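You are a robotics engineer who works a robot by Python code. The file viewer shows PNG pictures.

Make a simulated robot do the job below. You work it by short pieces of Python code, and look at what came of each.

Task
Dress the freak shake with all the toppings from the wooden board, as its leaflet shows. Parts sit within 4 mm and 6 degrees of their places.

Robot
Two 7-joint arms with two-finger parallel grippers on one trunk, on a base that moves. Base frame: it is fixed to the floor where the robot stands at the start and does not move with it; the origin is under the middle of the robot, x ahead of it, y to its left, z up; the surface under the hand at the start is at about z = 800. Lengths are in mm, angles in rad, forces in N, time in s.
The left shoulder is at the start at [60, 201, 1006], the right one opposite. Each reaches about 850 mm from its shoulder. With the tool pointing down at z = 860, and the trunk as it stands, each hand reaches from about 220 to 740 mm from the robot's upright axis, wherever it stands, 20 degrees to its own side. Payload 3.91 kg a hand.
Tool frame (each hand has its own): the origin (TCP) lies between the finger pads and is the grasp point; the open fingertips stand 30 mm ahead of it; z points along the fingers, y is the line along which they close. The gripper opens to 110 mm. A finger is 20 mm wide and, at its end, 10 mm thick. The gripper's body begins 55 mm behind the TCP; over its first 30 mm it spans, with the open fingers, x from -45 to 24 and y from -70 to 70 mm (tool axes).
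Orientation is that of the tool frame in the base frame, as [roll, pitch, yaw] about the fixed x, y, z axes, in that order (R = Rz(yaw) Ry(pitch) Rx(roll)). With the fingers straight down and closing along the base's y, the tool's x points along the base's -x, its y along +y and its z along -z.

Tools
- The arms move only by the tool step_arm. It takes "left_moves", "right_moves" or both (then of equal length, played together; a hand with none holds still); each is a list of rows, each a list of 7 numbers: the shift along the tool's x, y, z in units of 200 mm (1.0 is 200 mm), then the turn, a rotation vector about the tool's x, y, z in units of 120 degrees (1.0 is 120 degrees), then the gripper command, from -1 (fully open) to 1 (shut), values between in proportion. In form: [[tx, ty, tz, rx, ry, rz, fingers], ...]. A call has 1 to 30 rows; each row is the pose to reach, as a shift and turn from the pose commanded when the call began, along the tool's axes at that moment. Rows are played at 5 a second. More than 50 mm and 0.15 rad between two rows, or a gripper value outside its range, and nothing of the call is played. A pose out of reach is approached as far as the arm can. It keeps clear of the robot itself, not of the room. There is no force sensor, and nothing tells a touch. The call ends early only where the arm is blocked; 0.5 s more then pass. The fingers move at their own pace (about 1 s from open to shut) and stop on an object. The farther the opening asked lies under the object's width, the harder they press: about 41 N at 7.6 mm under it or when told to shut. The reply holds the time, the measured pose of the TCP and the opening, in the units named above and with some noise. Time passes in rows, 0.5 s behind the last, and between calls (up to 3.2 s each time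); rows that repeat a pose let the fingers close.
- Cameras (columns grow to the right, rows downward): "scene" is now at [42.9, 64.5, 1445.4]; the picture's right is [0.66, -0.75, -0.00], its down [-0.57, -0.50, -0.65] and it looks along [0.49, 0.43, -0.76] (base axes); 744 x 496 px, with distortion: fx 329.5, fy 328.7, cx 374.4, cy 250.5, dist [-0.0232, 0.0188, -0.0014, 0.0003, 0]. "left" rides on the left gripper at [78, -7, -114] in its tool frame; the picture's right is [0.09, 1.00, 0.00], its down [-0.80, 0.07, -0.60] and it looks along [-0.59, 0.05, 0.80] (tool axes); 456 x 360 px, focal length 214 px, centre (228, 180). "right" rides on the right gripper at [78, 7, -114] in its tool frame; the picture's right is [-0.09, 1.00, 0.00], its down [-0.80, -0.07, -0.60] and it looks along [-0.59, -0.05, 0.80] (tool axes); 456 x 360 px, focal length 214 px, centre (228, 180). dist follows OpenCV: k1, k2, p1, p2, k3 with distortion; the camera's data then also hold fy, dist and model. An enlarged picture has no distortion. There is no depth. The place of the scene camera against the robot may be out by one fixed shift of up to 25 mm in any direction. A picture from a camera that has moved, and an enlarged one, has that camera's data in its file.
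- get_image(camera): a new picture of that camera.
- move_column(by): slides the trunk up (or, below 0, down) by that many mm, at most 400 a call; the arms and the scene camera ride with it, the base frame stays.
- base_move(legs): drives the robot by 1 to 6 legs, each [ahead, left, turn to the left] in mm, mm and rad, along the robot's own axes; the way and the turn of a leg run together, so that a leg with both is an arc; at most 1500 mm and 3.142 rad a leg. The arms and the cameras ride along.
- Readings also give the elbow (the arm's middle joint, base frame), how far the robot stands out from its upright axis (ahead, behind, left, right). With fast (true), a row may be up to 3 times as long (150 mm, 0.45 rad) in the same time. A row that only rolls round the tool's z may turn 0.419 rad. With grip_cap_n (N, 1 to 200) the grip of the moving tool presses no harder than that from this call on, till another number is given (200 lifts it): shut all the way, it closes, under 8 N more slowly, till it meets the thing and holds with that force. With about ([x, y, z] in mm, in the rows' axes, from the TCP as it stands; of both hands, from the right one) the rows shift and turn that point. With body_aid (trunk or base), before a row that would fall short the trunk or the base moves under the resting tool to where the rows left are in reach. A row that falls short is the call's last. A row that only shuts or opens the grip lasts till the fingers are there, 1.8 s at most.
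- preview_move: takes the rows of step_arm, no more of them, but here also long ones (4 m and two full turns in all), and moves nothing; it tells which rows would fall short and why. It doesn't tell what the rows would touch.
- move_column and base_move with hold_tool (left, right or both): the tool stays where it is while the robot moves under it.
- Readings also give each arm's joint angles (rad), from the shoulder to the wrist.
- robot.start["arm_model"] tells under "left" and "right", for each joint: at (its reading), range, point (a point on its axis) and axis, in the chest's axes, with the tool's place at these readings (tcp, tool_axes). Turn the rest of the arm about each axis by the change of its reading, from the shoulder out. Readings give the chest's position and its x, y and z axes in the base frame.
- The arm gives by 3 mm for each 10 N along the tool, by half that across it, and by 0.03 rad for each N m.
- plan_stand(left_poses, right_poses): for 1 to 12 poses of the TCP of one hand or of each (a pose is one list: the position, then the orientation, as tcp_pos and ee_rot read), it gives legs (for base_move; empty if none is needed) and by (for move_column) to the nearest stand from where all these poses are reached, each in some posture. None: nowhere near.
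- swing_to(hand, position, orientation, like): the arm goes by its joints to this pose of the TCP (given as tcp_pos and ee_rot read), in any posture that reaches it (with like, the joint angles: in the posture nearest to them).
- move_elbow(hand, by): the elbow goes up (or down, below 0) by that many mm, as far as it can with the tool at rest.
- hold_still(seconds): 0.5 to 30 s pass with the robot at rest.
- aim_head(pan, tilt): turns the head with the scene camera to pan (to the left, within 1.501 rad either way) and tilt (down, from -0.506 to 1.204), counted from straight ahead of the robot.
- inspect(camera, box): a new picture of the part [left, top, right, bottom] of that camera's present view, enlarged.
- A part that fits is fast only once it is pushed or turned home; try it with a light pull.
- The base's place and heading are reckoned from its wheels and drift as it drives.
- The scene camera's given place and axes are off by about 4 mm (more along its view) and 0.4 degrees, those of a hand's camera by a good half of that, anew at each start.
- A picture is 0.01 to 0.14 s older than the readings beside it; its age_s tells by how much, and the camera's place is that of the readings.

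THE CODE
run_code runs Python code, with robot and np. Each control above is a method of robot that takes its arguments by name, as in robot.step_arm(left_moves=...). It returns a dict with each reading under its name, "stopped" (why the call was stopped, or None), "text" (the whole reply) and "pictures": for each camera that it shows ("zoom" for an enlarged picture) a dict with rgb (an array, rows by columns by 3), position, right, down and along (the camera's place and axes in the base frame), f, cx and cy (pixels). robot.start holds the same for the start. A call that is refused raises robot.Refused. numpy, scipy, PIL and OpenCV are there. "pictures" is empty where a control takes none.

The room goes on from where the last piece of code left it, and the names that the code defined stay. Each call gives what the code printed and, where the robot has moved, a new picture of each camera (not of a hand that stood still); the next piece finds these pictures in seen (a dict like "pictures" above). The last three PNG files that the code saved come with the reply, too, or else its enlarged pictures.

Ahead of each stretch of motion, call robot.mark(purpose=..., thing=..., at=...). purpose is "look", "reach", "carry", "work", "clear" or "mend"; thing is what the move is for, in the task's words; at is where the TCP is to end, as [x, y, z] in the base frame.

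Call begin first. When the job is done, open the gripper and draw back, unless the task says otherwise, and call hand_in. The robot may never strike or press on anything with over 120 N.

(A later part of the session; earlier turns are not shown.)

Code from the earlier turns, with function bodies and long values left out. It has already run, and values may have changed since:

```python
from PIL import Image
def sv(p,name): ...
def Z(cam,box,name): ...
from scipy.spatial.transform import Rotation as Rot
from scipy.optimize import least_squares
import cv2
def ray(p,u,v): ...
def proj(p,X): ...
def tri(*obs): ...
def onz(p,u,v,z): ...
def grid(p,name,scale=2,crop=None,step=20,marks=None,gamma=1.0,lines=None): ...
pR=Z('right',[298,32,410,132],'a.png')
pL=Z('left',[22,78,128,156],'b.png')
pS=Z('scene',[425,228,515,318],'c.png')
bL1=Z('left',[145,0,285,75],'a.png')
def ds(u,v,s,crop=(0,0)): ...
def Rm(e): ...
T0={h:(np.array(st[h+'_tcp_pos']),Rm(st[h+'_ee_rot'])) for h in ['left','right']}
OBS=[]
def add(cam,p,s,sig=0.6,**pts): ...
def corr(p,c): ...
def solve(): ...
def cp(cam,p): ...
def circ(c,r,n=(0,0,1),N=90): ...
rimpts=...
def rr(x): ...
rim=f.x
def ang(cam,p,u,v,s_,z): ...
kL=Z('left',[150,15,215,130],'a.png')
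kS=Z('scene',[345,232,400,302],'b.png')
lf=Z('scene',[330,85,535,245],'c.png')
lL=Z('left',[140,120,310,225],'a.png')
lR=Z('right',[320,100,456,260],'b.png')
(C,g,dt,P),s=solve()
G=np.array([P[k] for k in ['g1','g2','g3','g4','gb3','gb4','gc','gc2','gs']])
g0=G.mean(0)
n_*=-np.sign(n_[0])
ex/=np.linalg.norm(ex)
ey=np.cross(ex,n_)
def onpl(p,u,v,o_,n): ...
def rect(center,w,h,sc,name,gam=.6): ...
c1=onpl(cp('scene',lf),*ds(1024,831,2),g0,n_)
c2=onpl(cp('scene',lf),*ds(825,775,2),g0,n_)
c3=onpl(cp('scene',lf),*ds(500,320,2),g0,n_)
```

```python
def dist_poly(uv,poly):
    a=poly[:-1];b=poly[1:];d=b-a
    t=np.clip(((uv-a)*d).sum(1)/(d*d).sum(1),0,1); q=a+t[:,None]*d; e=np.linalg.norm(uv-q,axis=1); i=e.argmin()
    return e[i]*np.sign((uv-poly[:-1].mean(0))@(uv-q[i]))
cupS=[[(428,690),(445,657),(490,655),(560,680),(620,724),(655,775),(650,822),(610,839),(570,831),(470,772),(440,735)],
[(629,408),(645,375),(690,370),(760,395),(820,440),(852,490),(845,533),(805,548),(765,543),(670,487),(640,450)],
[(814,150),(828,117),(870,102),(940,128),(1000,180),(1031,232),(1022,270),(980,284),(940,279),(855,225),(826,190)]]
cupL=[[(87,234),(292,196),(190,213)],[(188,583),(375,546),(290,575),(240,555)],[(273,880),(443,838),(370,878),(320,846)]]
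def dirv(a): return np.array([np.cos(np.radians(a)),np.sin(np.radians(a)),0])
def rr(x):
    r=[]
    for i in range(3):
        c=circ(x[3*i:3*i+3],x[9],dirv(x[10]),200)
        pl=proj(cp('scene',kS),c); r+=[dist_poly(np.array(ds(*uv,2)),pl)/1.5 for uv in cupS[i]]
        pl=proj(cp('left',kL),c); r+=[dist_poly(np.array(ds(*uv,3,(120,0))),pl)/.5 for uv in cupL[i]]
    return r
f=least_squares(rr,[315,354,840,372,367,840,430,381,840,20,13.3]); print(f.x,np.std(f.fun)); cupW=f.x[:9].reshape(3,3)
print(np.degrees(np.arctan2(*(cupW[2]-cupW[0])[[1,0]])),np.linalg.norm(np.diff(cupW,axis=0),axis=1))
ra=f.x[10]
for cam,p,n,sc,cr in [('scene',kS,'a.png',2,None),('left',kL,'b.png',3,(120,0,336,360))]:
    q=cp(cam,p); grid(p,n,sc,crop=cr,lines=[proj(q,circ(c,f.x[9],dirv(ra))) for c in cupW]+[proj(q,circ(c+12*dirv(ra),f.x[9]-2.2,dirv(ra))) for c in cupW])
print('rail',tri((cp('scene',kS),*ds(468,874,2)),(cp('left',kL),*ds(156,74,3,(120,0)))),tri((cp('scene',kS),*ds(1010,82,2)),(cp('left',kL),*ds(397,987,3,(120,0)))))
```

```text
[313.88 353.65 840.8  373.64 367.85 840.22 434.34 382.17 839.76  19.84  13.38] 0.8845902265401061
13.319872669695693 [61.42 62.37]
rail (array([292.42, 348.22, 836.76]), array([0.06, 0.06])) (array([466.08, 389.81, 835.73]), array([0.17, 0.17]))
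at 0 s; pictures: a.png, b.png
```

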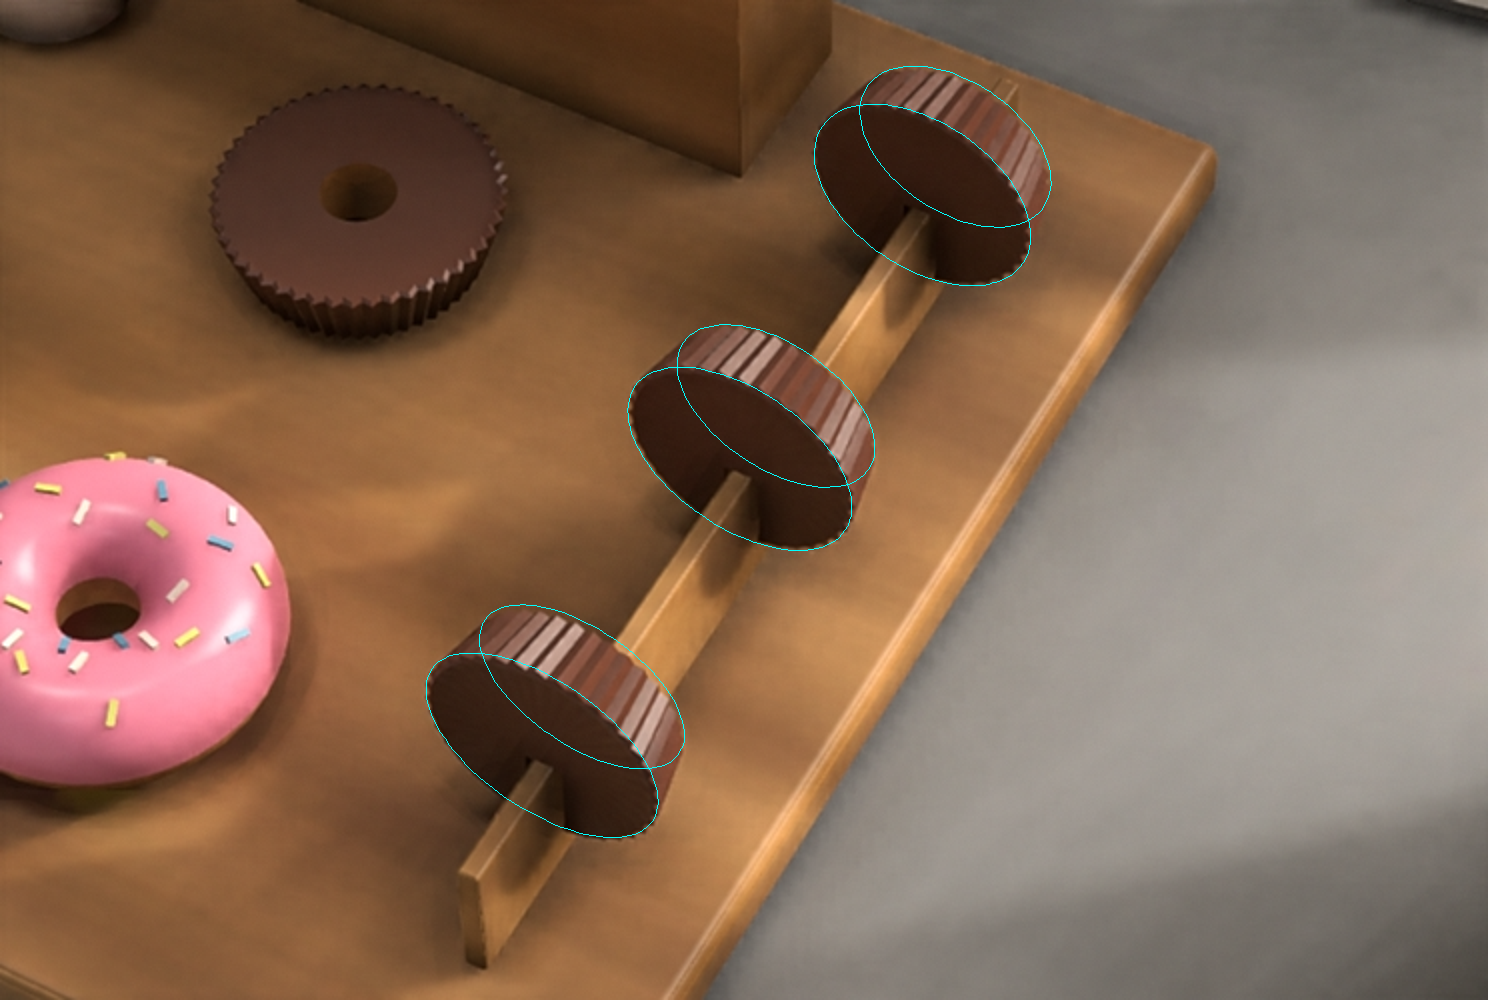

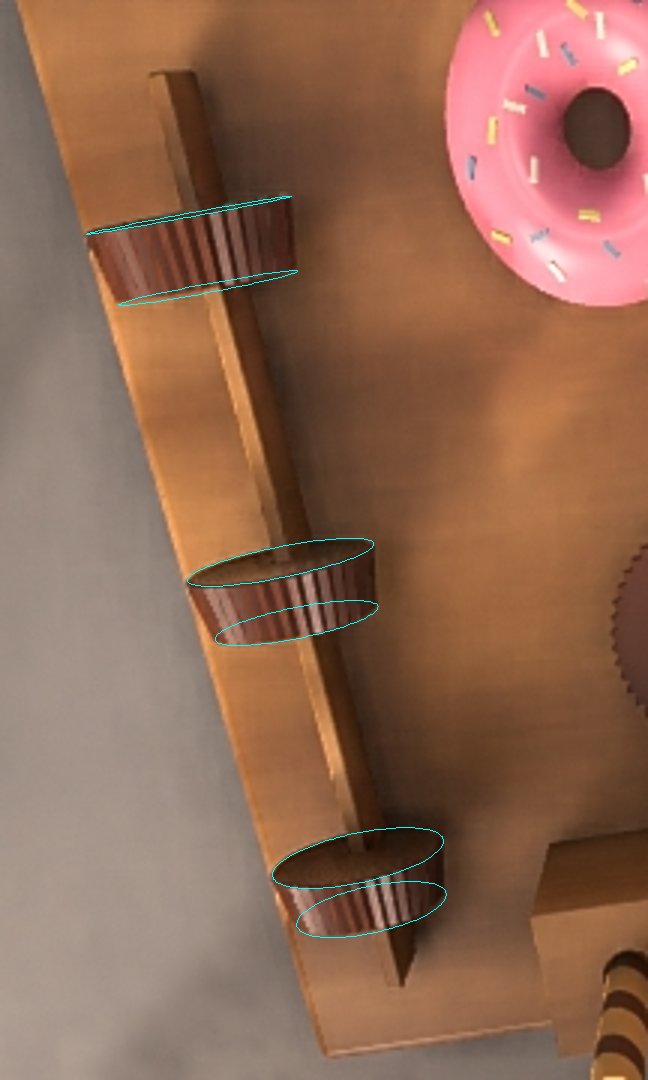

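```python
from scipy.spatial.transform import Slerp
def RR(psi,al=0):
    d=dirv(psi); a=np.radians(al); z=np.array([0,0,1.])
    return np.array([-np.cos(a)*d-np.sin(a)*z,np.cross(z,d),np.sin(a)*d-np.cos(a)*z]).T
cmd={'left':[T0['left'][0].copy(),RR(0),110.],'right':[T0['right'][0].copy(),RR(0),110.]}
def gcmd(gap): return float(np.clip(1-gap/55.,-1,1))
def path(hand,wps,v=40,w=0.13,blend=40,ease=True):
    """wps: list of (pos,R,gap); rounded corners, eased speed"""
    pts=[tuple(cmd[hand])]+[(np.array(p,float),R,g_) for p,R,g_ in wps]
    Ps=[];Qs=[];Gs=[]
    for (p0,R0,g0_),(p1,R1,g1_) in zip(pts[:-1],pts[1:]):
        rv=Rot.from_matrix(R0.T@R1).as_rotvec()
        L_=max(np.linalg.norm(p1-p0),np.linalg.norm(rv)*v/w,1e-3); n=max(int(L_*2),2)
        for t in np.arange(n)/n:
            Ps.append(p0+(p1-p0)*t); Qs.append(Rot.from_matrix(R0@Rot.from_rotvec(rv*t).as_matrix()).as_quat()); Gs.append(g0_+(g1_-g0_)*t)
    Ps.append(pts[-1][0]);Qs.append(Rot.from_matrix(pts[-1][1]).as_quat());Gs.append(pts[-1][2])
    Ps=np.array(Ps);Qs=np.array(Qs);Gs=np.array(Gs)
    for i in range(1,len(Qs)):
        if Qs[i]@Qs[i-1]<0: Qs[i]*=-1
    A=np.c_[Ps,Qs,Gs]; N=len(A); k=int(blend*2); cs_=np.r_[np.zeros((1,8)),np.cumsum(A,0)]
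    B=np.array([(cs_[i+h+1]-cs_[i-h])/(2*h+1) for i in range(N) for h in [min(k,i,N-1-i)]])
    Rs=Rot.from_quat(B[:,3:7])
    dl=np.maximum(np.linalg.norm(np.diff(B[:,:3],axis=0),axis=1)/v,(Rs[:-1].inv()*Rs[1:]).magnitude()/w)+1e-9
    sacc=np.r_[0,np.cumsum(dl)]; S_=sacc[-1]
    for n in range(1,200):
        prof=np.minimum(1,np.minimum((np.arange(n)+1)/2.5,(n-np.arange(n))/3.)) if ease else np.ones(n)
        if prof.sum()>=S_: break
    ss=np.cumsum(prof)/prof.sum()*S_
    out=[]
    for s_ in ss:
        b=np.array([np.interp(s_,sacc,B[:,j]) for j in range(8)]); out.append((b[:3],Rot.from_quat(b[3:7]).as_matrix(),b[7]))
    return out
def rows(hand,poses):
    p0,R0,_=cmd[hand]
    return [[*map(float,R0.T@(p-p0)/200),*map(float,Rot.from_matrix(R0.T@R).as_rotvec()/np.radians(120)),gcmd(g_)] for p,R,g_ in poses]
LOG=[]; now={h:T0[h] for h in T0}
def play(hand,poses,**kw):
    for i in range(0,len(poses),30):
        ch=poses[i:i+30]
        r=robot.step_arm(**{hand+'_moves':rows(hand,ch)},**kw)
        cmd[hand]=[ch[-1][0].copy(),ch[-1][1].copy(),ch[-1][2]]
        for h in now:
            if h+'_tcp_pos' in r: now[h]=(np.array(r[h+'_tcp_pos']),Rm(r[h+'_ee_rot']))
        LOG.append((hand,list(cmd[hand]),{k:v for k,v in r.items() if k!='pictures'}))
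        e=now[hand][0]-cmd[hand][0]; er=Rot.from_matrix(now[hand][1]@cmd[hand][1].T).as_rotvec()
        print('t',r['time'],'rows',len(ch),'tcp',now[hand][0],'err',e,'mrad',er*1000,'gap',r[hand+'_finger_gap'],'stop',r['stopped'],'chest',r.get('chest position'))
        if r['stopped']: print(r['text']); raise RuntimeError('stopped')
    return r
def prev(hand,poses):
    r=robot.preview_move(**{hand+'_moves':rows(hand,poses)}); print(r['text']); return r
Rr=RR(99,35); camR=np.r_[rim[:2],1195]+330*dirv(279); tR=camR-Rr@[78,7,-114]; print(tR)
pr=path('right',[(tR,Rr,110)]); print(len(pr)); prev('right',pr)
cups=[c+6*dirv(13.35) for c in cupW]
Rc=RR(13.35-90)
pl=path('left',[(np.r_[cups[0][:2],990],Rc,36),(np.r_[cups[0][:2],915],Rc,32)]); print(len(pl)); prev('left',pl)
prev('left',[(np.r_[cups[0][:2],871],Rc,32),(np.array([460,135,1040.]),RR(-81),32),(np.array([460,135,984.]),RR(-81),32),(np.r_[cups[2][:2],871],Rc,32)])
```

```text
[ 490.15   -8.94 1146.36]
16
every row is in reach
14
every row is in reach
every row is in reach
at 0 s; pictures: scene
```

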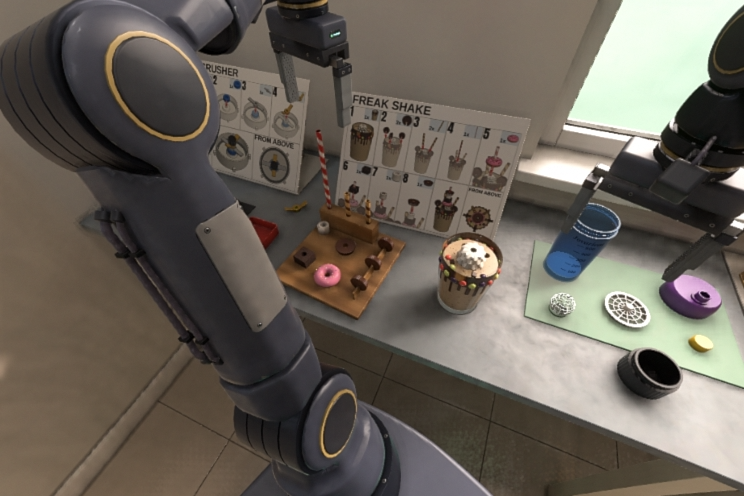

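```python
robot.mark(purpose='look',thing='freak shake',at=[float(x) for x in tR])
r=play('right',pr); print(r['text'])
```

```text
t 4.3 rows 16 tcp [ 490.   -10.5 1147.6] err [-0.15 -1.56  1.24] mrad [ 0.34 -1.27  1.8 ] gap 110.1 stop None chest [1.5, 1.0, 1005.1]
time: 4.3
left_tcp_pos: [357.7, 465.8, 1195.4]
left_ee_rot: [-3.14, -0.001, 3.14]
left_finger_gap: 110.2
left_joint angles: [0.337, 0.091, -0.026, 1.07, -0.335, 1.838, -0.476]
left_elbow: [87.6, 324.8, 1318.2]
right_tcp_pos: [490.0, -10.5, 1147.6]
right_ee_rot: [-3.14, 0.611, -1.411]
right_finger_gap: 110.1
right_joint angles: [-0.075, 0.564, 0.524, 1.134, -0.007, 1.456, -1.192]
right_elbow: [241.7, -285.3, 1277.9]
right joints allow a turn about the tool's z of: [4.538, -2.269]
trunk travel left (down, up): [-450.0, 140.0]
robot x, y, heading: [-0.2, -0.6, -0.003]
stands out: [567.0, 287.0, 535.0, 367.0]
chest position: [1.5, 1.0, 1005.1]
chest axes: [[1.0, 0.0, -0.0017], [0.0, 1.0, -0.0007], [0.0017, 0.0007, 1.0]]
head pan, tilt: [0.728, 0.86]
at 4 s; pictures: scene, right
```

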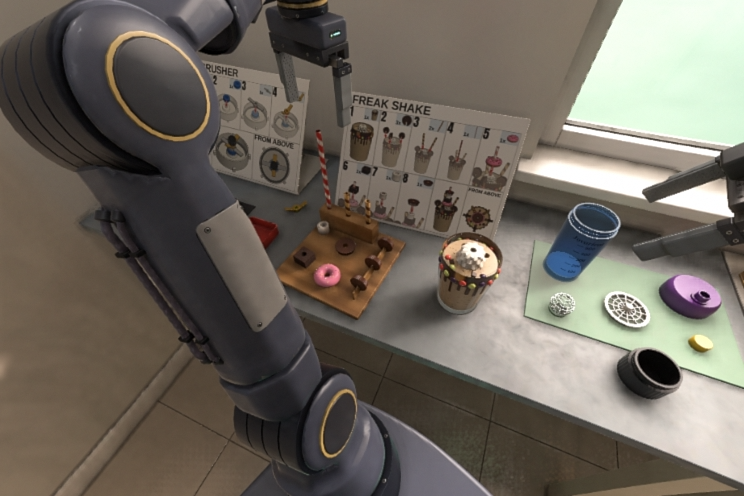

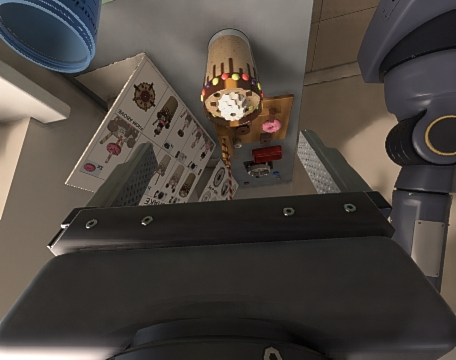

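```python
def mount(h,p):
    t,R=now[h]; return R.T@(np.array(p['position'])-t), R.T@np.array(p['along'])*1000,R.T@np.array(p['right'])*1000
print(mount('right',seen['right'])); print(T0['right'][1].T@(robot.start['pictures']['right']['position']-T0['right'][0]))
def ZA(cam,X,size=None,name=None):
    """zoom about a 3D point; size = field width in mm"""
    p=robot.get_image(camera=cam)['pictures'][cam]; q=cp(cam,p)
    uv=proj(q,X); W,H=(744,496) if cam=='scene' else (456,360)
    z=(np.array(X)-q['position'])@q['along']
    w=max(W/6,(size or 0)*p['f']/z); h=w*H/W
    x0=float(np.clip(uv[0]-w/2,0,W-w)); y0=float(np.clip(uv[1]-h/2,0,H-h))
    zp=robot.inspect(camera=cam,box=[int(round(x0)),int(round(y0)),int(round(x0+w)),int(round(y0+h))])['pictures']['zoom']
    zp['cam']=cam
    if name: grid(zp,name,2)
    return zp
R2=ZA('right',[452,188,945],name='a.png')
robot.mark(purpose='reach',thing='rim cup 1',at=[*map(float,cups[0][:2]),871.])
r=play('left',path('left',[(np.r_[cups[0][:2],1000],Rc,36),(np.r_[cups[0][:2],925],Rc,32)]))
print(r['text'])
```

```text
(array([  80.2 ,    6.18, -114.3 ]), array([-591.41,  -51.01,  804.75]), array([-86.97, 996.18,  -0.74]))
[  77.02    4.88 -113.85]
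t 8.3 rows 14 tcp [318.8 353.5 925.3] err [-0.92 -1.54  0.3 ] mrad [-2.31  1.09 -0.8 ] gap 32.0 stop None chest [1.4, 0.8, 1005.1]
time: 8.3
left_tcp_pos: [318.8, 353.5, 925.3]
left_ee_rot: [-3.14, 0.002, 1.803]
left_finger_gap: 32.0
left_joint angles: [0.307, 0.038, -0.065, 2.1, -0.41, 0.913, -1.47]
left_elbow: [73.0, 323.3, 1322.2]
right_tcp_pos: [488.9, -11.1, 1147.6]
right_ee_rot: [-3.14, 0.611, -1.411]
right_finger_gap: 110.1
right_joint angles: [-0.075, 0.562, 0.525, 1.136, -0.005, 1.454, -1.19]
right_elbow: [241.7, -285.3, 1277.9]
left joints allow a turn about the tool's z of: [1.571, -4.363]
trunk travel left (down, up): [-450.0, 140.0]
robot x, y, heading: [-0.2, -0.6, -0.003]
stands out: [566.0, 287.0, 455.0, 367.0]
chest position: [1.4, 0.8, 1005.1]
chest axes: [[1.0, 0.0, -0.0016], [0.0, 1.0, -0.0005], [0.0016, 0.0005, 1.0]]
head pan, tilt: [0.728, 0.86]
at 8 s; pictures: scene, left, a.png
```

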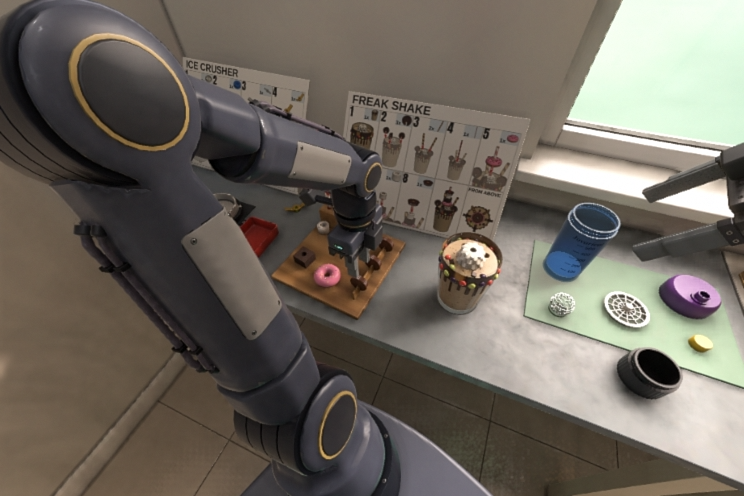

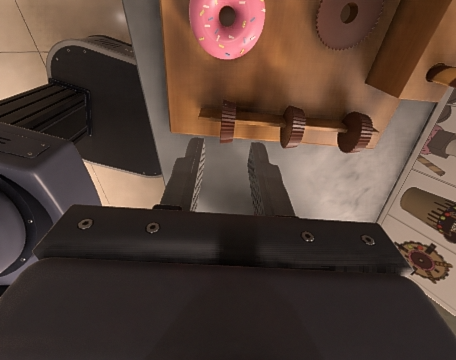

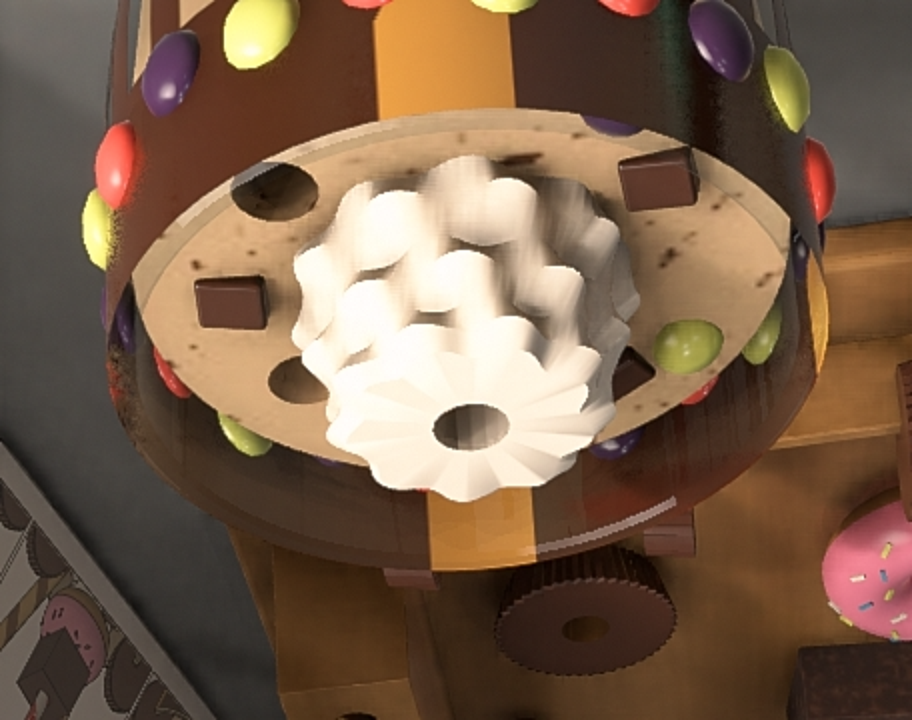

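```python
def camA(p):
    A=np.array([p['right'],p['down'],p['along']],float).T; U,_,Vt=np.linalg.svd(A); return U@Vt
for h in ['left','right']:
    p=robot.get_image(camera=h)['pictures'][h]; print(h,p['position'],mount(h,p))
    p0=robot.start['pictures'][h]; print(T0[h][1].T@(p0['position']-T0[h][0]),T0[h][1].T@camA(p0)*1000)
    print(now[h][1].T@camA(p)*1000)
print(R2['position'], robot.get_image(camera='scene')['pictures']['scene']['position'])
L1=ZA('left',cups[0]+[0,0,12],size=90); S1=ZA('scene',cups[0]+[0,0,50])
def cupl(c,ax): return [circ(c-6*ax,20,ax),circ(c+6*ax,17.6,ax)]
def fing(t,R,gap):
    out=[]
    for s_ in (-1,1):
        out.append(np.array([t+R@[a,s_*gap/2,b] for a,b in [(-9.4,-20),(-9.4,30),(9.4,30),(9.4,-20)]]))
    return out
def over(p,lines,name,scale=2,gamma=.8,crop=None):
    q=cp(p['cam'],p); grid(p,name,scale,lines=[proj(q,l) for l in lines],gamma=gamma,crop=crop)
ln=cupl(cups[0],dirv(13.35))+fing(*now['left'],32)
over(L1,ln,'a.png',2.5);over(S1,ln,'b.png')
```

```text
left [ 297.3  427.  1039.8] (array([  76.25,   -4.19, -114.65]), array([-591.45,   53.61,  804.5 ]), array([ 90.03, 995.95,  -0.17]))
[  76.3    -7.4  -113.01] [[  90.5  -800.75 -592.12]
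 [ 995.9    72.01   54.83]
 [  -1.27 -594.65  803.98]]
[[  90.05 -801.29 -591.47]
 [ 995.94   72.36   53.61]
 [  -0.16 -593.89  804.55]]
right [ 503.6 -142.2 1194.9] (array([  80.79,    6.17, -114.35]), array([-592.33,  -52.38,  803.93]), array([-87.85, 996.19,   0.12]))
[  77.02    4.88 -113.85] [[ -87.1  -801.5  -591.61]
 [ 996.2   -70.12  -51.67]
 [  -0.07 -593.86  804.57]]
[[ -87.88 -800.82 -592.42]
 [ 996.13  -70.57  -52.37]
 [   0.13 -594.73  803.93]]
[ 504.6 -141.1 1195.2] [  43.    63.7 1445.4]
at 8 s; pictures: a.png, b.png
```

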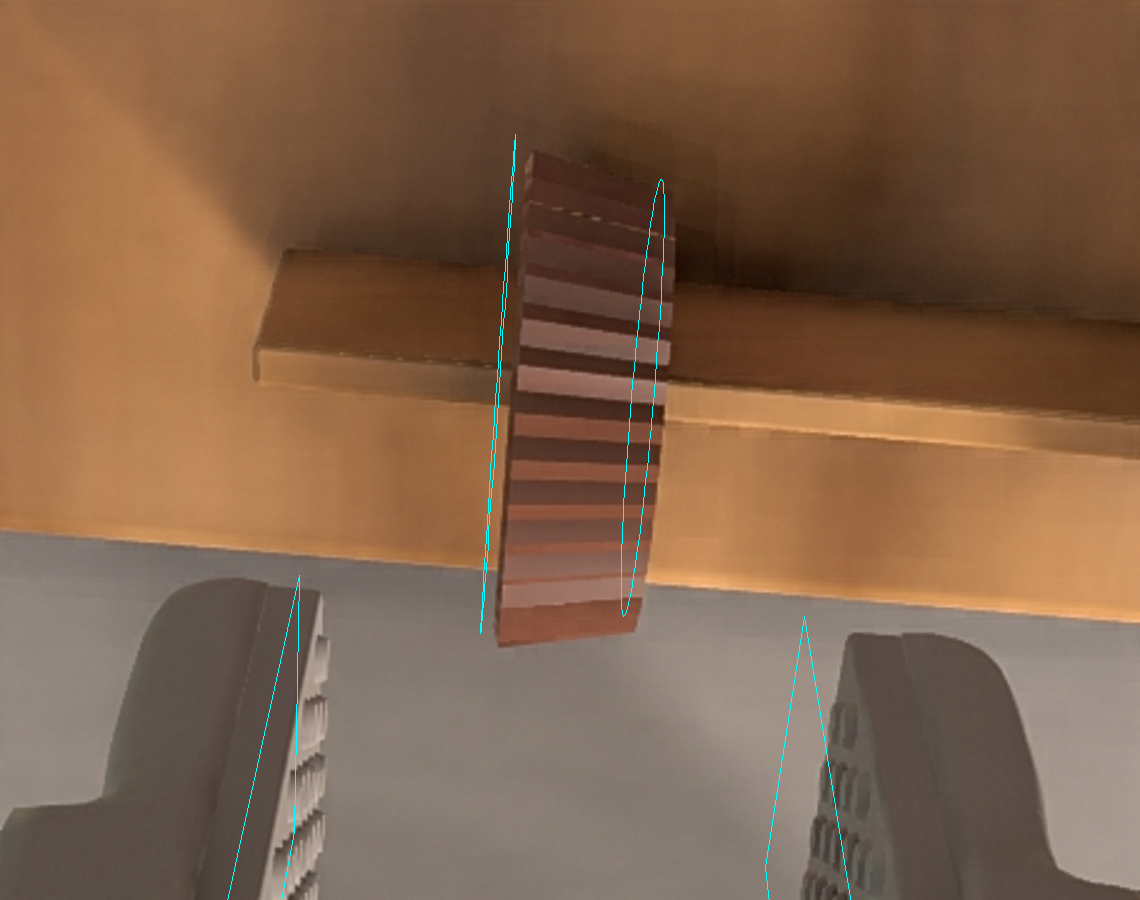

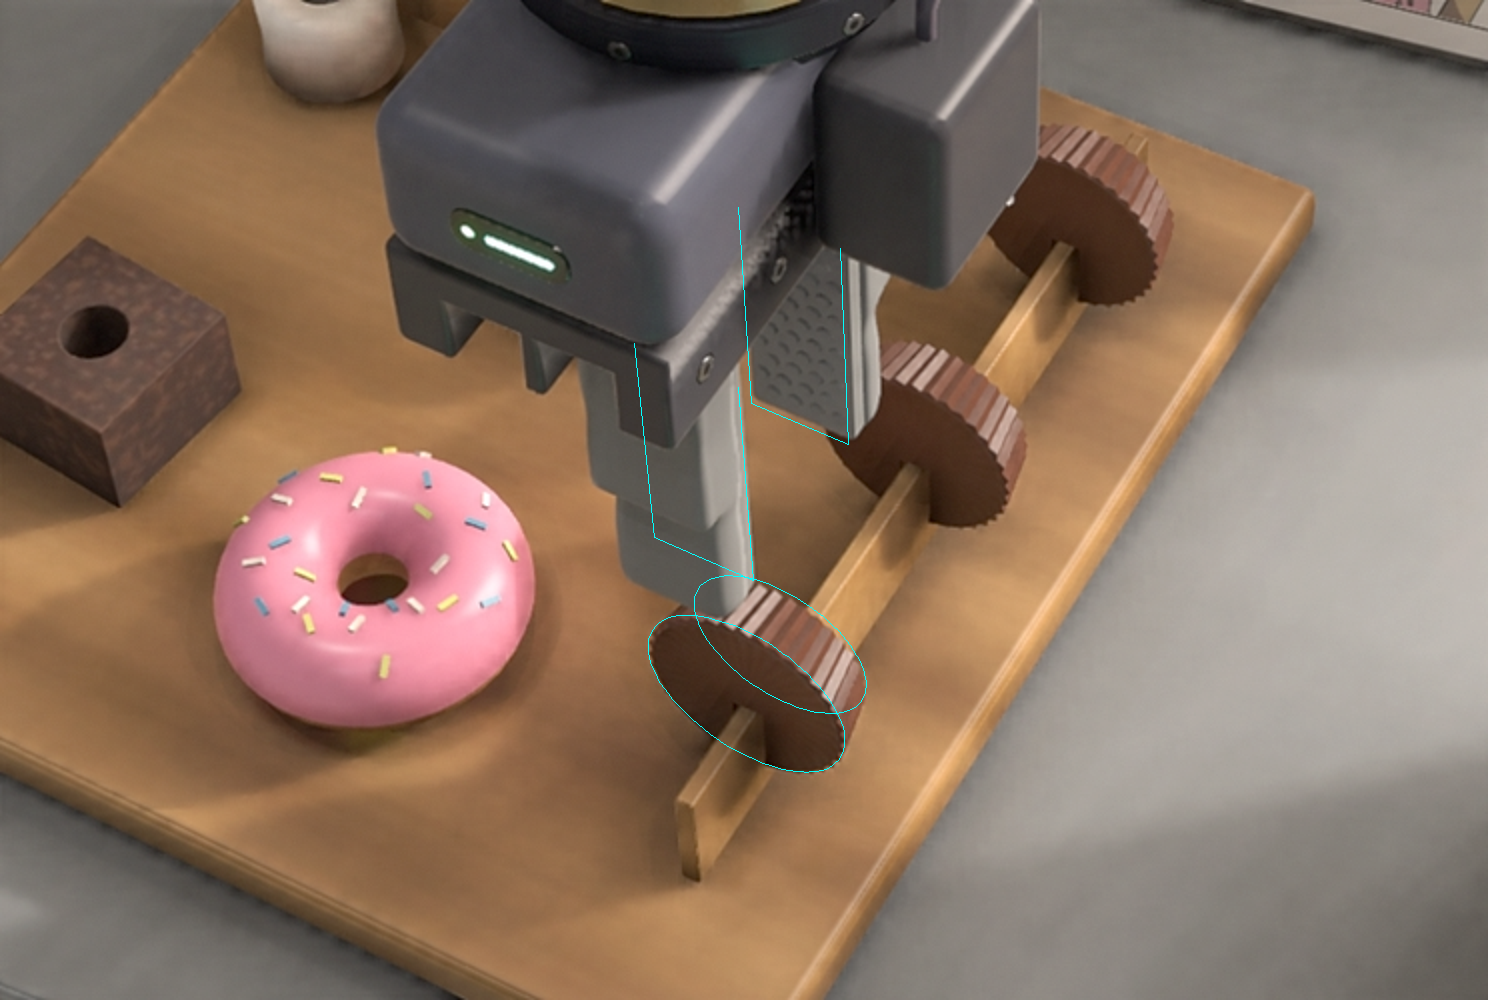

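```python
R3=ZA('right',[452,188,945])
def shiftimg(a,b):
    A=cv2.cvtColor(np.asarray(a['rgb']).astype('uint8'),cv2.COLOR_RGB2GRAY).astype('float32');B=cv2.cvtColor(np.asarray(b['rgb']).astype('uint8'),cv2.COLOR_RGB2GRAY).astype('float32')
    (dx,dy),_=cv2.phaseCorrelate(A,B,cv2.createHanningWindow(A.shape[::-1],cv2.CV_32F))
    return np.array([dx-(b['cx']-a['cx']),dy-(b['cy']-a['cy'])])
X=np.array([452,188,945.])
print('right img shift',shiftimg(R2,R3),'pred',proj(R3,X)-[R3['cx'],R3['cy']]-proj(R2,X)+[R2['cx'],R2['cy']])
pS2=robot.inspect(camera='scene',box=[425,228,515,318])['pictures']['zoom']
print('scene img shift',shiftimg(pS,pS2),'pred',proj(pS2,X)-proj(pS,X), pS['f'])
L2=Z('left',[165,0,410,180],'a.png'); L2['cam']='left'; grid(L2,'a.png',3)
L3=Z('left',[185,125,275,185],'b.png'); L3['cam']='left'; grid(L3,'b.png',2.5,gamma=.7)
```

```text
right img shift [-3.29 -0.42] pred [-2.07  0.85]
scene img shift [-1.59 -0.76] pred [-1.32 -0.71] 1818.0
at 8 s; pictures: a.png, b.png
```

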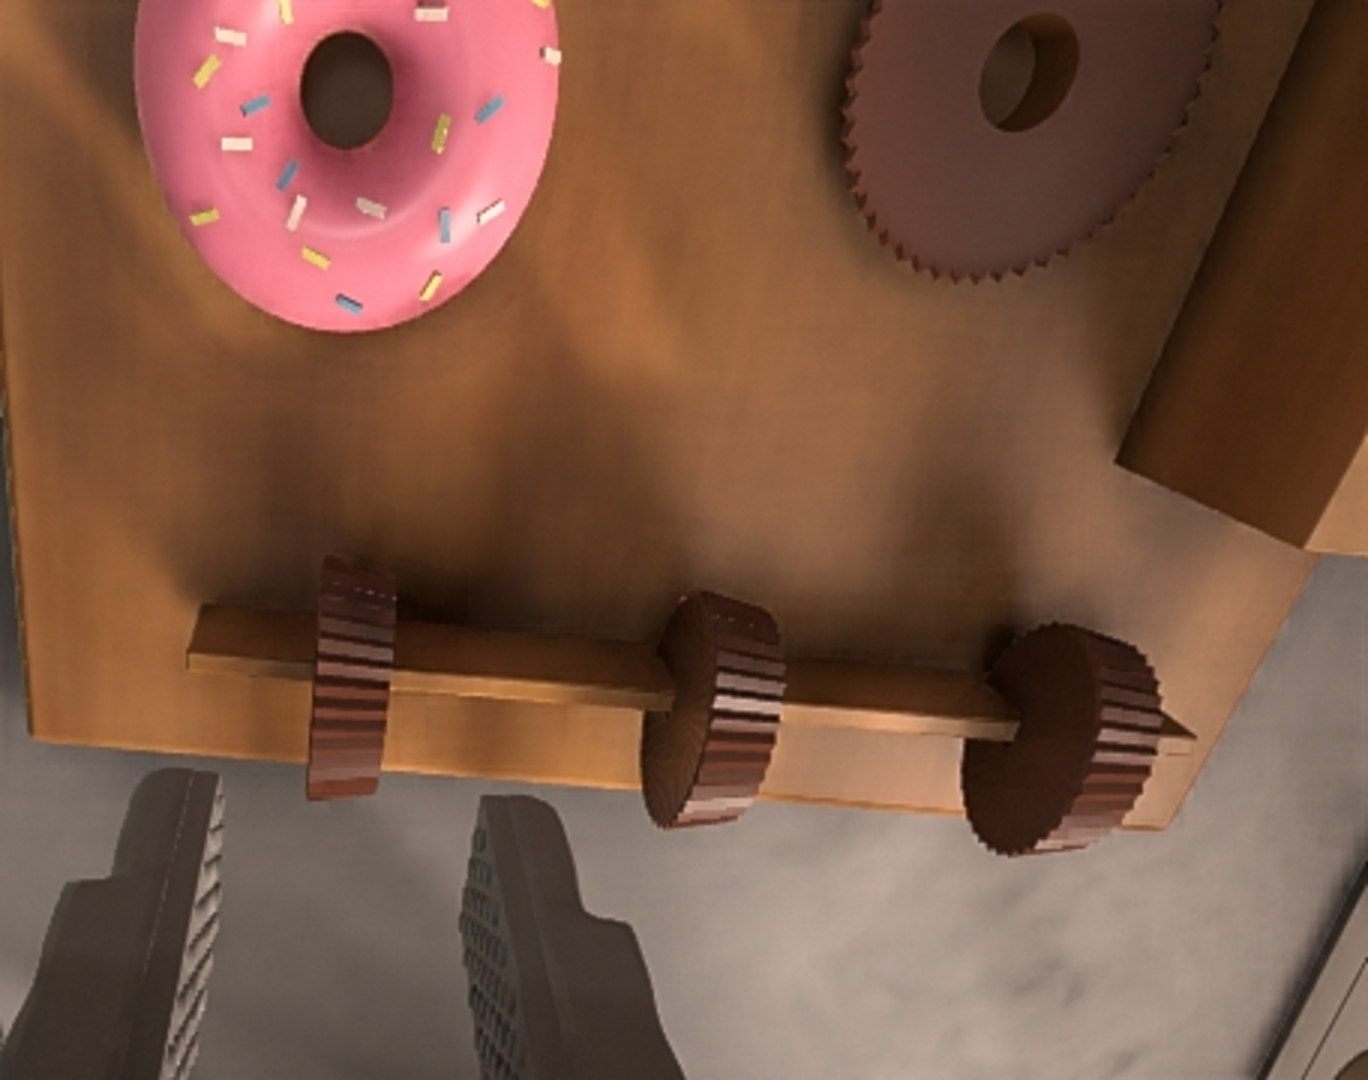

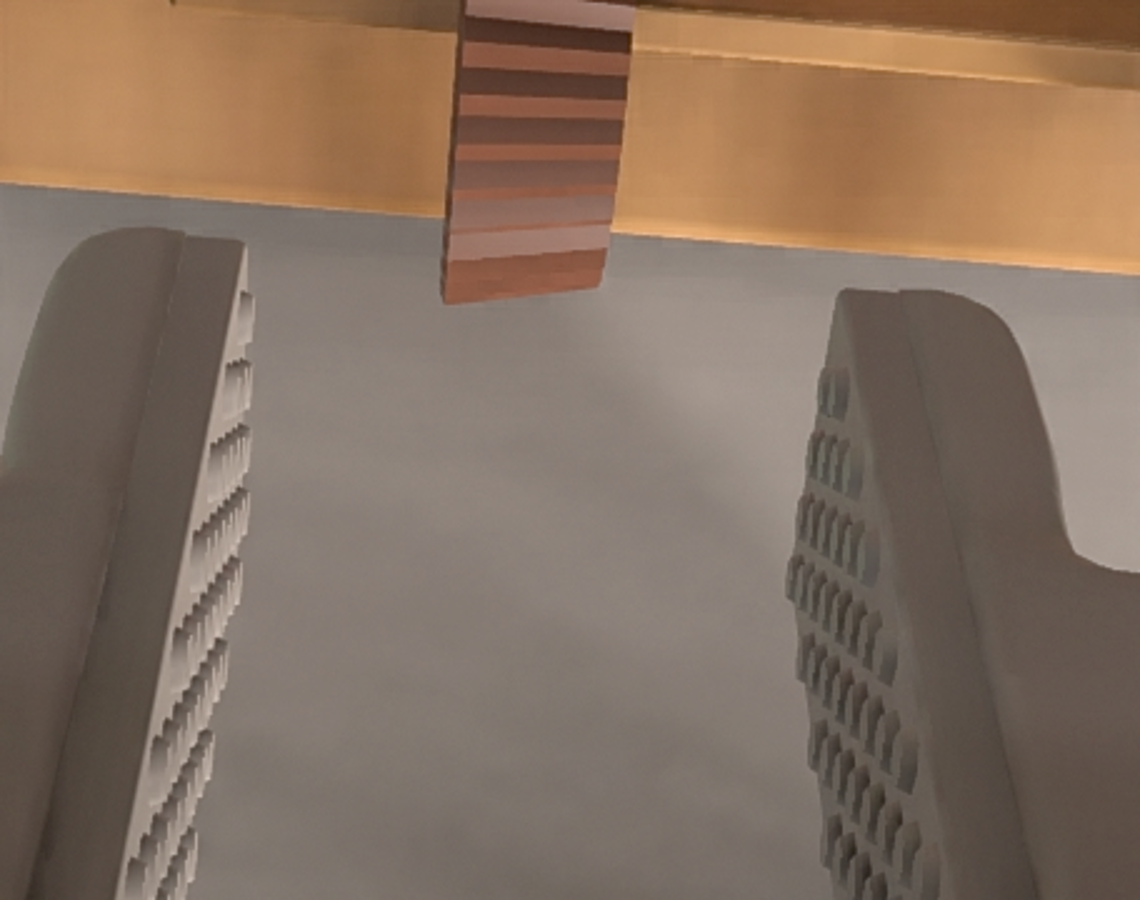

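```python
import time
STOPS={}   # (hand,k) -> dict(t,R,cp,cA,gap)
def regstop(h,k,T,p,gap): STOPS[(h,k)]=dict(t=np.array(T[0]),R=T[1],cp=np.array(p['position'],float),cA=camA(p),gap=gap)
for h in ['left','right']: regstop(h,0,T0[h],robot.start['pictures'][h],110.1)
O2=[(cam,p,n,u,v,s_,0) for cam,p,n,u,v,s_ in OBS]
def add2(k,p,s_,sig=.6,crop=(0,0),cam=None,**pts):
    for n,(u,v) in pts.items(): O2.append((cam or p['cam'],p,n,*ds(u,v,s_,crop),sig,k))
regstop('right',1,(np.array([490.,-10.5,1147.6]),Rm([-3.14,.611,-1.411])),R2,110.1)
regstop('left',2,now['left'],L1,32.0); regstop('right',2,now['right'],R3,110.1)
add2(1,R2,2,.7,hole=(470.5,427),hA=(275,191),tg=(688,346),c8=(721,40),c7=(787,88),c6=(815,180))
add2(2,L2,3,.6,cuph=(1029,73),blk1b=(1115,462),blk1=(1304,547),dy1=(204,216),dy2=(441,134),db1=(489,109),rail0=(188,667),dy3=(315,258),dy4=(430,287),db2=(348,303),dy5=(207,71))
add2(0,bL1,2.5,cam='left',dy3=(451,236),dy4=(458,327),db2=(433,268),dy5=(525,129))
add2(2,S1,2,1.,dy1=(385,666),dy2=(423,511),db1=(427,479),dy3=(448,603),dy4=(510,550),db2=(489,602),dy5=(308,623),brh=(94,332),rail0=(692,808),Lfpf=(851,440))
add2(2,L3,2.5,1.5,Lfmn=(246,241),Lfpn=(841,290))
MN={'left':(np.array([78,-7,-114.]),np.array([[90.2,-801,-591.8],[995.9,72.2,54],[-.6,-594.3,804.3]])/1000),'right':(np.array([78,7,-114.]),np.array([[-87.5,-801.2,-592],[996.2,-70.3,-52],[0,-594.3,804.3]])/1000)}
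for h in MN:
    U,_,Vt=np.linalg.svd(MN[h][1]); MN[h]=(MN[h][0],U@Vt)
def rv(x):
    th=np.linalg.norm(x)
    K=np.array([[0,-x[2],x[1]],[x[2],0,-x[0]],[-x[1],x[0],0]])
    return np.eye(3)+K+K@K/2 if th<1e-4 else np.eye(3)+np.sin(th)/th*K+(1-np.cos(th))/th**2*K@K
def lg(R): return np.array([R[2,1]-R[1,2],R[0,2]-R[2,0],R[1,0]-R[0,1]])/2
from scipy.sparse import lil_matrix
SOL={}
def solve2(verbose=True):
    names=sorted({o[2] for o in O2 if o[2][0] not in 'LR'}); names=[n for n in names if sum(o[2]==n for o in O2)>1]
    blocks={'scene':np.zeros(6),'g':np.array([22.4,-62.7,45.7,25.1,9.5,30,.7])}
    for h in MN: blocks['Mt'+h]=np.zeros(6); blocks['Mg'+h]=np.zeros(6); blocks['b'+h]=np.zeros(3)
    for k in STOPS: blocks[k]=np.zeros(6)
    for n in names: blocks[n]=P[n] if n in P else tri(*[(cp(o[0],o[1]),o[3],o[4]) for o in O2 if o[2]==n])[0]
    for k in blocks:
        if k in SOL: blocks[k]=SOL[k]
    idx={};i=0
    for k,v in blocks.items(): idx[k]=slice(i,i+len(v)); i+=len(v)
    x0=np.concatenate(list(blocks.values()))
    def T(B,k): return STOPS[k]['t']+B[k][:3], rv(B[k][3:])@STOPS[k]['R']
    terms=[]
    for cam,p,n,u,v,s_,k in O2:
        if n[0] not in 'LR' and n not in names: continue
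        A0=camA(p); h=None if n[0] not in 'LR' else ('left' if n[0]=='L' else 'right')
        deps=(['scene'] if cam=='scene' else ['Mt'+cam,(cam,k)])+([n] if h is None else ['g',(h,k)])
        def fn(B,cam=cam,p=p,n=n,u=u,v=v,s_=s_,k=k,A0=A0,h=h):
            if cam=='scene': c=B['scene']; o=p['position']+A0@c[:3]; A=A0@rv(c[3:])
            else:
                t,R=T(B,(cam,k)); m=B['Mt'+cam]; o=t+R@(MN[cam][0]+m[:3]); A=R@rv(m[3:])@MN[cam][1]
            if h is None: X=B[n]
            else:
                g=B['g']; t,R=T(B,(h,k))
                X=t+R@([g[0],[-g[2],-g[3],g[3],g[2]][int(n[2])-1],g[1]] if n[1]=='s' else [g[4]*(1 if n[3]=='n' else -1),(STOPS[(h,k)]['gap']/2+g[6])*(1 if n[2]=='p' else -1),g[5]])
            d=A.T@(X-o); return np.array([p['cx']+p['f']*d[0]/d[2]-u,p['cy']+p['f']*d[1]/d[2]-v])/s_
        terms.append((fn,deps,(cam,n,k)))
    terms.append((lambda B:B['scene']/[15,15,15,.007,.007,.007],['scene'],None))
    terms.append((lambda B:(B['g'][4:]-[10,30,.7])/[.5,.4,.3],['g'],None))
    for h in MN:
        terms.append((lambda B,h=h:np.r_[B['Mt'+h]/[2.5,2.5,2.5,.004,.004,.004],B['Mg'+h]/[.7,.7,.7,.002,.002,.002],B['b'+h]/3],['Mt'+h,'Mg'+h,'b'+h],None))
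    for k in STOPS:
        def fn(B,k=k):
            h=k[0]; t,R=T(B,k); m=B['Mg'+h]; S_=STOPS[k]
            return np.r_[B[k]/[.5,.5,.5,.001,.001,.001],(t+R@(MN[h][0]+m[:3])+B['b'+h]-S_['cp'])/.4,lg(R@rv(m[3:])@MN[h][1]@S_['cA'].T)/.0007]
        terms.append((fn,[k,'Mg'+k[0],'b'+k[0]],('stop',k)))
    x=x0.copy()
    for it in range(8):
        B={k:x[idx[k]].copy() for k in idx}; H=np.zeros((len(x),len(x))); gr=np.zeros(len(x)); cost=0; bad=[]
        for fn,deps,tag in terms:
            r0=fn(B); cols=[];J=[]
            for d_ in dict.fromkeys(deps):
                for j in range(len(B[d_])):
                    e=1e-6; B[d_][j]+=e; J.append((fn(B)-r0)/e); B[d_][j]-=e; cols.append(idx[d_].start+j)
            J=np.array(J).T; w=1/np.sqrt(1+(r0/1.5)**2) if tag and tag[0]!='stop' else np.ones(len(r0))
            H[np.ix_(cols,cols)]+=J.T@(w[:,None]*J); gr[cols]+=J.T@(w*r0); cost+=(w*r0)@r0
            if np.abs(r0).max()>2.2: bad.append((tag,np.round(r0,1)))
        x=x-np.linalg.solve(H,gr)
    SOL.update({k:x[idx[k]].copy() for k in idx}); sd=np.sqrt(np.diag(np.linalg.inv(H)))
    for n in names: P[n]=SOL[n]
    if verbose:
        print('cost',cost,len(terms)); [print(b) for b in bad]
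        for k in ['scene','Mtleft','Mtright','Mgleft','Mgright']: print(k,SOL[k]*[1,1,1,1e3,1e3,1e3],sd[idx[k]]*[1,1,1,1e3,1e3,1e3])
        print(SOL['bleft'],SOL['bright'],SOL['g']); print('hole',P['hole'],sd[idx['hole']])
solve2()
def toolpose(h,p):
    """true tool pose from a picture's given camera pose"""
    m=SOL['Mg'+h]; R=camA(p)@(rv(m[3:])@MN[h][1]).T
    return np.array(p['position'])-SOL['b'+h]-R@(MN[h][0]+m[:3]),R
def cp(cam,p):
    if cam=='scene': return corr(p,SOL['scene'])
    t,R=p.get('T') or toolpose(cam,p); m=SOL['Mt'+cam]; q=dict(p)
    q['position']=t+R@(MN[cam][0]+m[:3]); q['right'],q['down'],q['along']=(R@rv(m[3:])@MN[cam][1]).T
    return q
for k in STOPS: print(k,SOL[k]*[1,1,1,1e3,1e3,1e3])
for k in ['mat1','blk1b','rail0','w1','w2','straw','hA','cuph','brh','mh']: print(k,P[k])
```

```text
cost 81.28056977404404 175
scene [ 0.33 19.23 19.21 -4.71 -3.13  3.37] [0.76 0.8  0.69 1.27 1.16 1.01]
Mtleft [-0.5   1.02  4.24  0.13 -2.12  1.13] [0.31 0.14 0.46 0.89 1.46 1.15]
Mtright [-0.6   1.85 -3.62 -0.37  2.53  0.35] [0.32 0.14 0.46 0.84 1.43 1.17]
Mgleft [ 0.07  1.05  0.01 -0.29 -0.13 -0.07] [0.45 0.44 0.68 0.76 0.77 0.77]
Mgright [ 0.16 -0.17 -0.01 -0.26  0.3  -0.11] [0.4  0.39 0.65 0.64 0.65 0.65]
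[ 1.93 -1.4  -0.16] [ 0.98 -1.89 -0.77] [ 23.09 -64.16  45.95  25.22   9.44  29.87   0.79]
hole [451.62 188.16 960.06] [0.33 0.34 0.55]
('left', 0) [ 0.08 -0.14 -0.52  0.19 -0.21  0.25]
('right', 0) [ 0.15 -0.01  0.5  -0.08 -0.04  0.12]
('right', 1) [-0.07  0.02 -0.25 -0.47  0.03  0.48]
('left', 2) [-0.15  0.22  0.5   0.39  0.61 -0.21]
('right', 2) [ 0.07 -0.18 -0.23  0.62  0.08 -0.44]
mat1 [501.1   56.62 807.96]
blk1b [435.23 424.12 813.35]
rail0 [291.78 347.02 836.24]
w1 [447.22 447.25 932.46]
w2 [434.39 500.28 932.43]
straw [ 422.03  554.05 1072.  ]
hA [481.34 169.79 932.52]
cuph [381.88 462.09 825.9 ]
brh [294.01 508.35 835.77]
mh [387.22 545.44 836.79]
at 8 s; pictures: none, as the robot has not moved
```

```python
def fitcirc(x0,obs,model):
    def rr(x):
        r=[]
        for cam,p,s_,crop,ci,pts in obs:
            q=cp(cam,p); pl=proj(q,model(x)[ci]); sc=np.linalg.norm(model(x)[ci][0]-q['position'])/q['f']
            r+=[dist_poly(np.array(ds(*uv,s_,crop)),pl)*sc for uv in pts]
        return r
    f=least_squares(rr,x0,loss='soft_l1',f_scale=.3,diff_step=1e-5); return f.x,np.std(f.fun)
L2pts=[[(325,557),(308,798),(316,670)],[(695,591),(665,828),(715,690),(641,770),(657,665)],[(1060,622),(1010,854),(1098,700),(962,780),(990,672)]]
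ob=[('scene',kS,2,(0,0),i,cupS[i]) for i in range(3)]+[('left',kL,3,(120,0),i,cupL[i]) for i in range(3)]+[('left',L2,3,(0,0),i,L2pts[i]) for i in range(3)]
x,e=fitcirc(np.r_[cupW.ravel(),19.8],ob,lambda x:[circ(x[3*i:3*i+3],x[9],dirv(13.35),200) for i in range(3)]); print(x,e)
cupW=x[:9].reshape(3,3); cups=[c+6*dirv(13.35) for c in cupW]
ob=[(c,p,s_,(0,0),0,pts) for c,p,s_,pts in rimpts]+[('right',R2,2,(0,0),0,[(480,571),(350,564),(200,505),(135,440),(700,512),(800,405),(460,108),(250,163),(690,148)])]
rim,e=fitcirc(rim,ob,lambda x:[circ(x[:3],x[3],N=200)]); print(rim,e)
tp=toolpose('left',L1); print(tp[0],now['left'][0],cmd['left'][0])
ln=cupl(cups[0],dirv(13.35))+fing(*tp,33.6)
over(L1,ln,'a.png',2.5);over(S1,ln,'b.png',1.5); over(R2,[circ(rim[:3],rim[3]),circ(rim[:3],rim[3]-3),circ(P['hole'],6.3)],'c.png')
```

```text
[313.04 353.73 841.23 372.88 367.64 841.29 433.65 382.17 840.71  19.84] 0.48375978675779197
[451.39 188.36 949.38  55.06] 0.5760543363603325
[318.89 353.57 926.07] [318.8 353.5 925.3] [319.72 355.04 925.  ]
at 8 s; pictures: a.png, b.png, c.png
```

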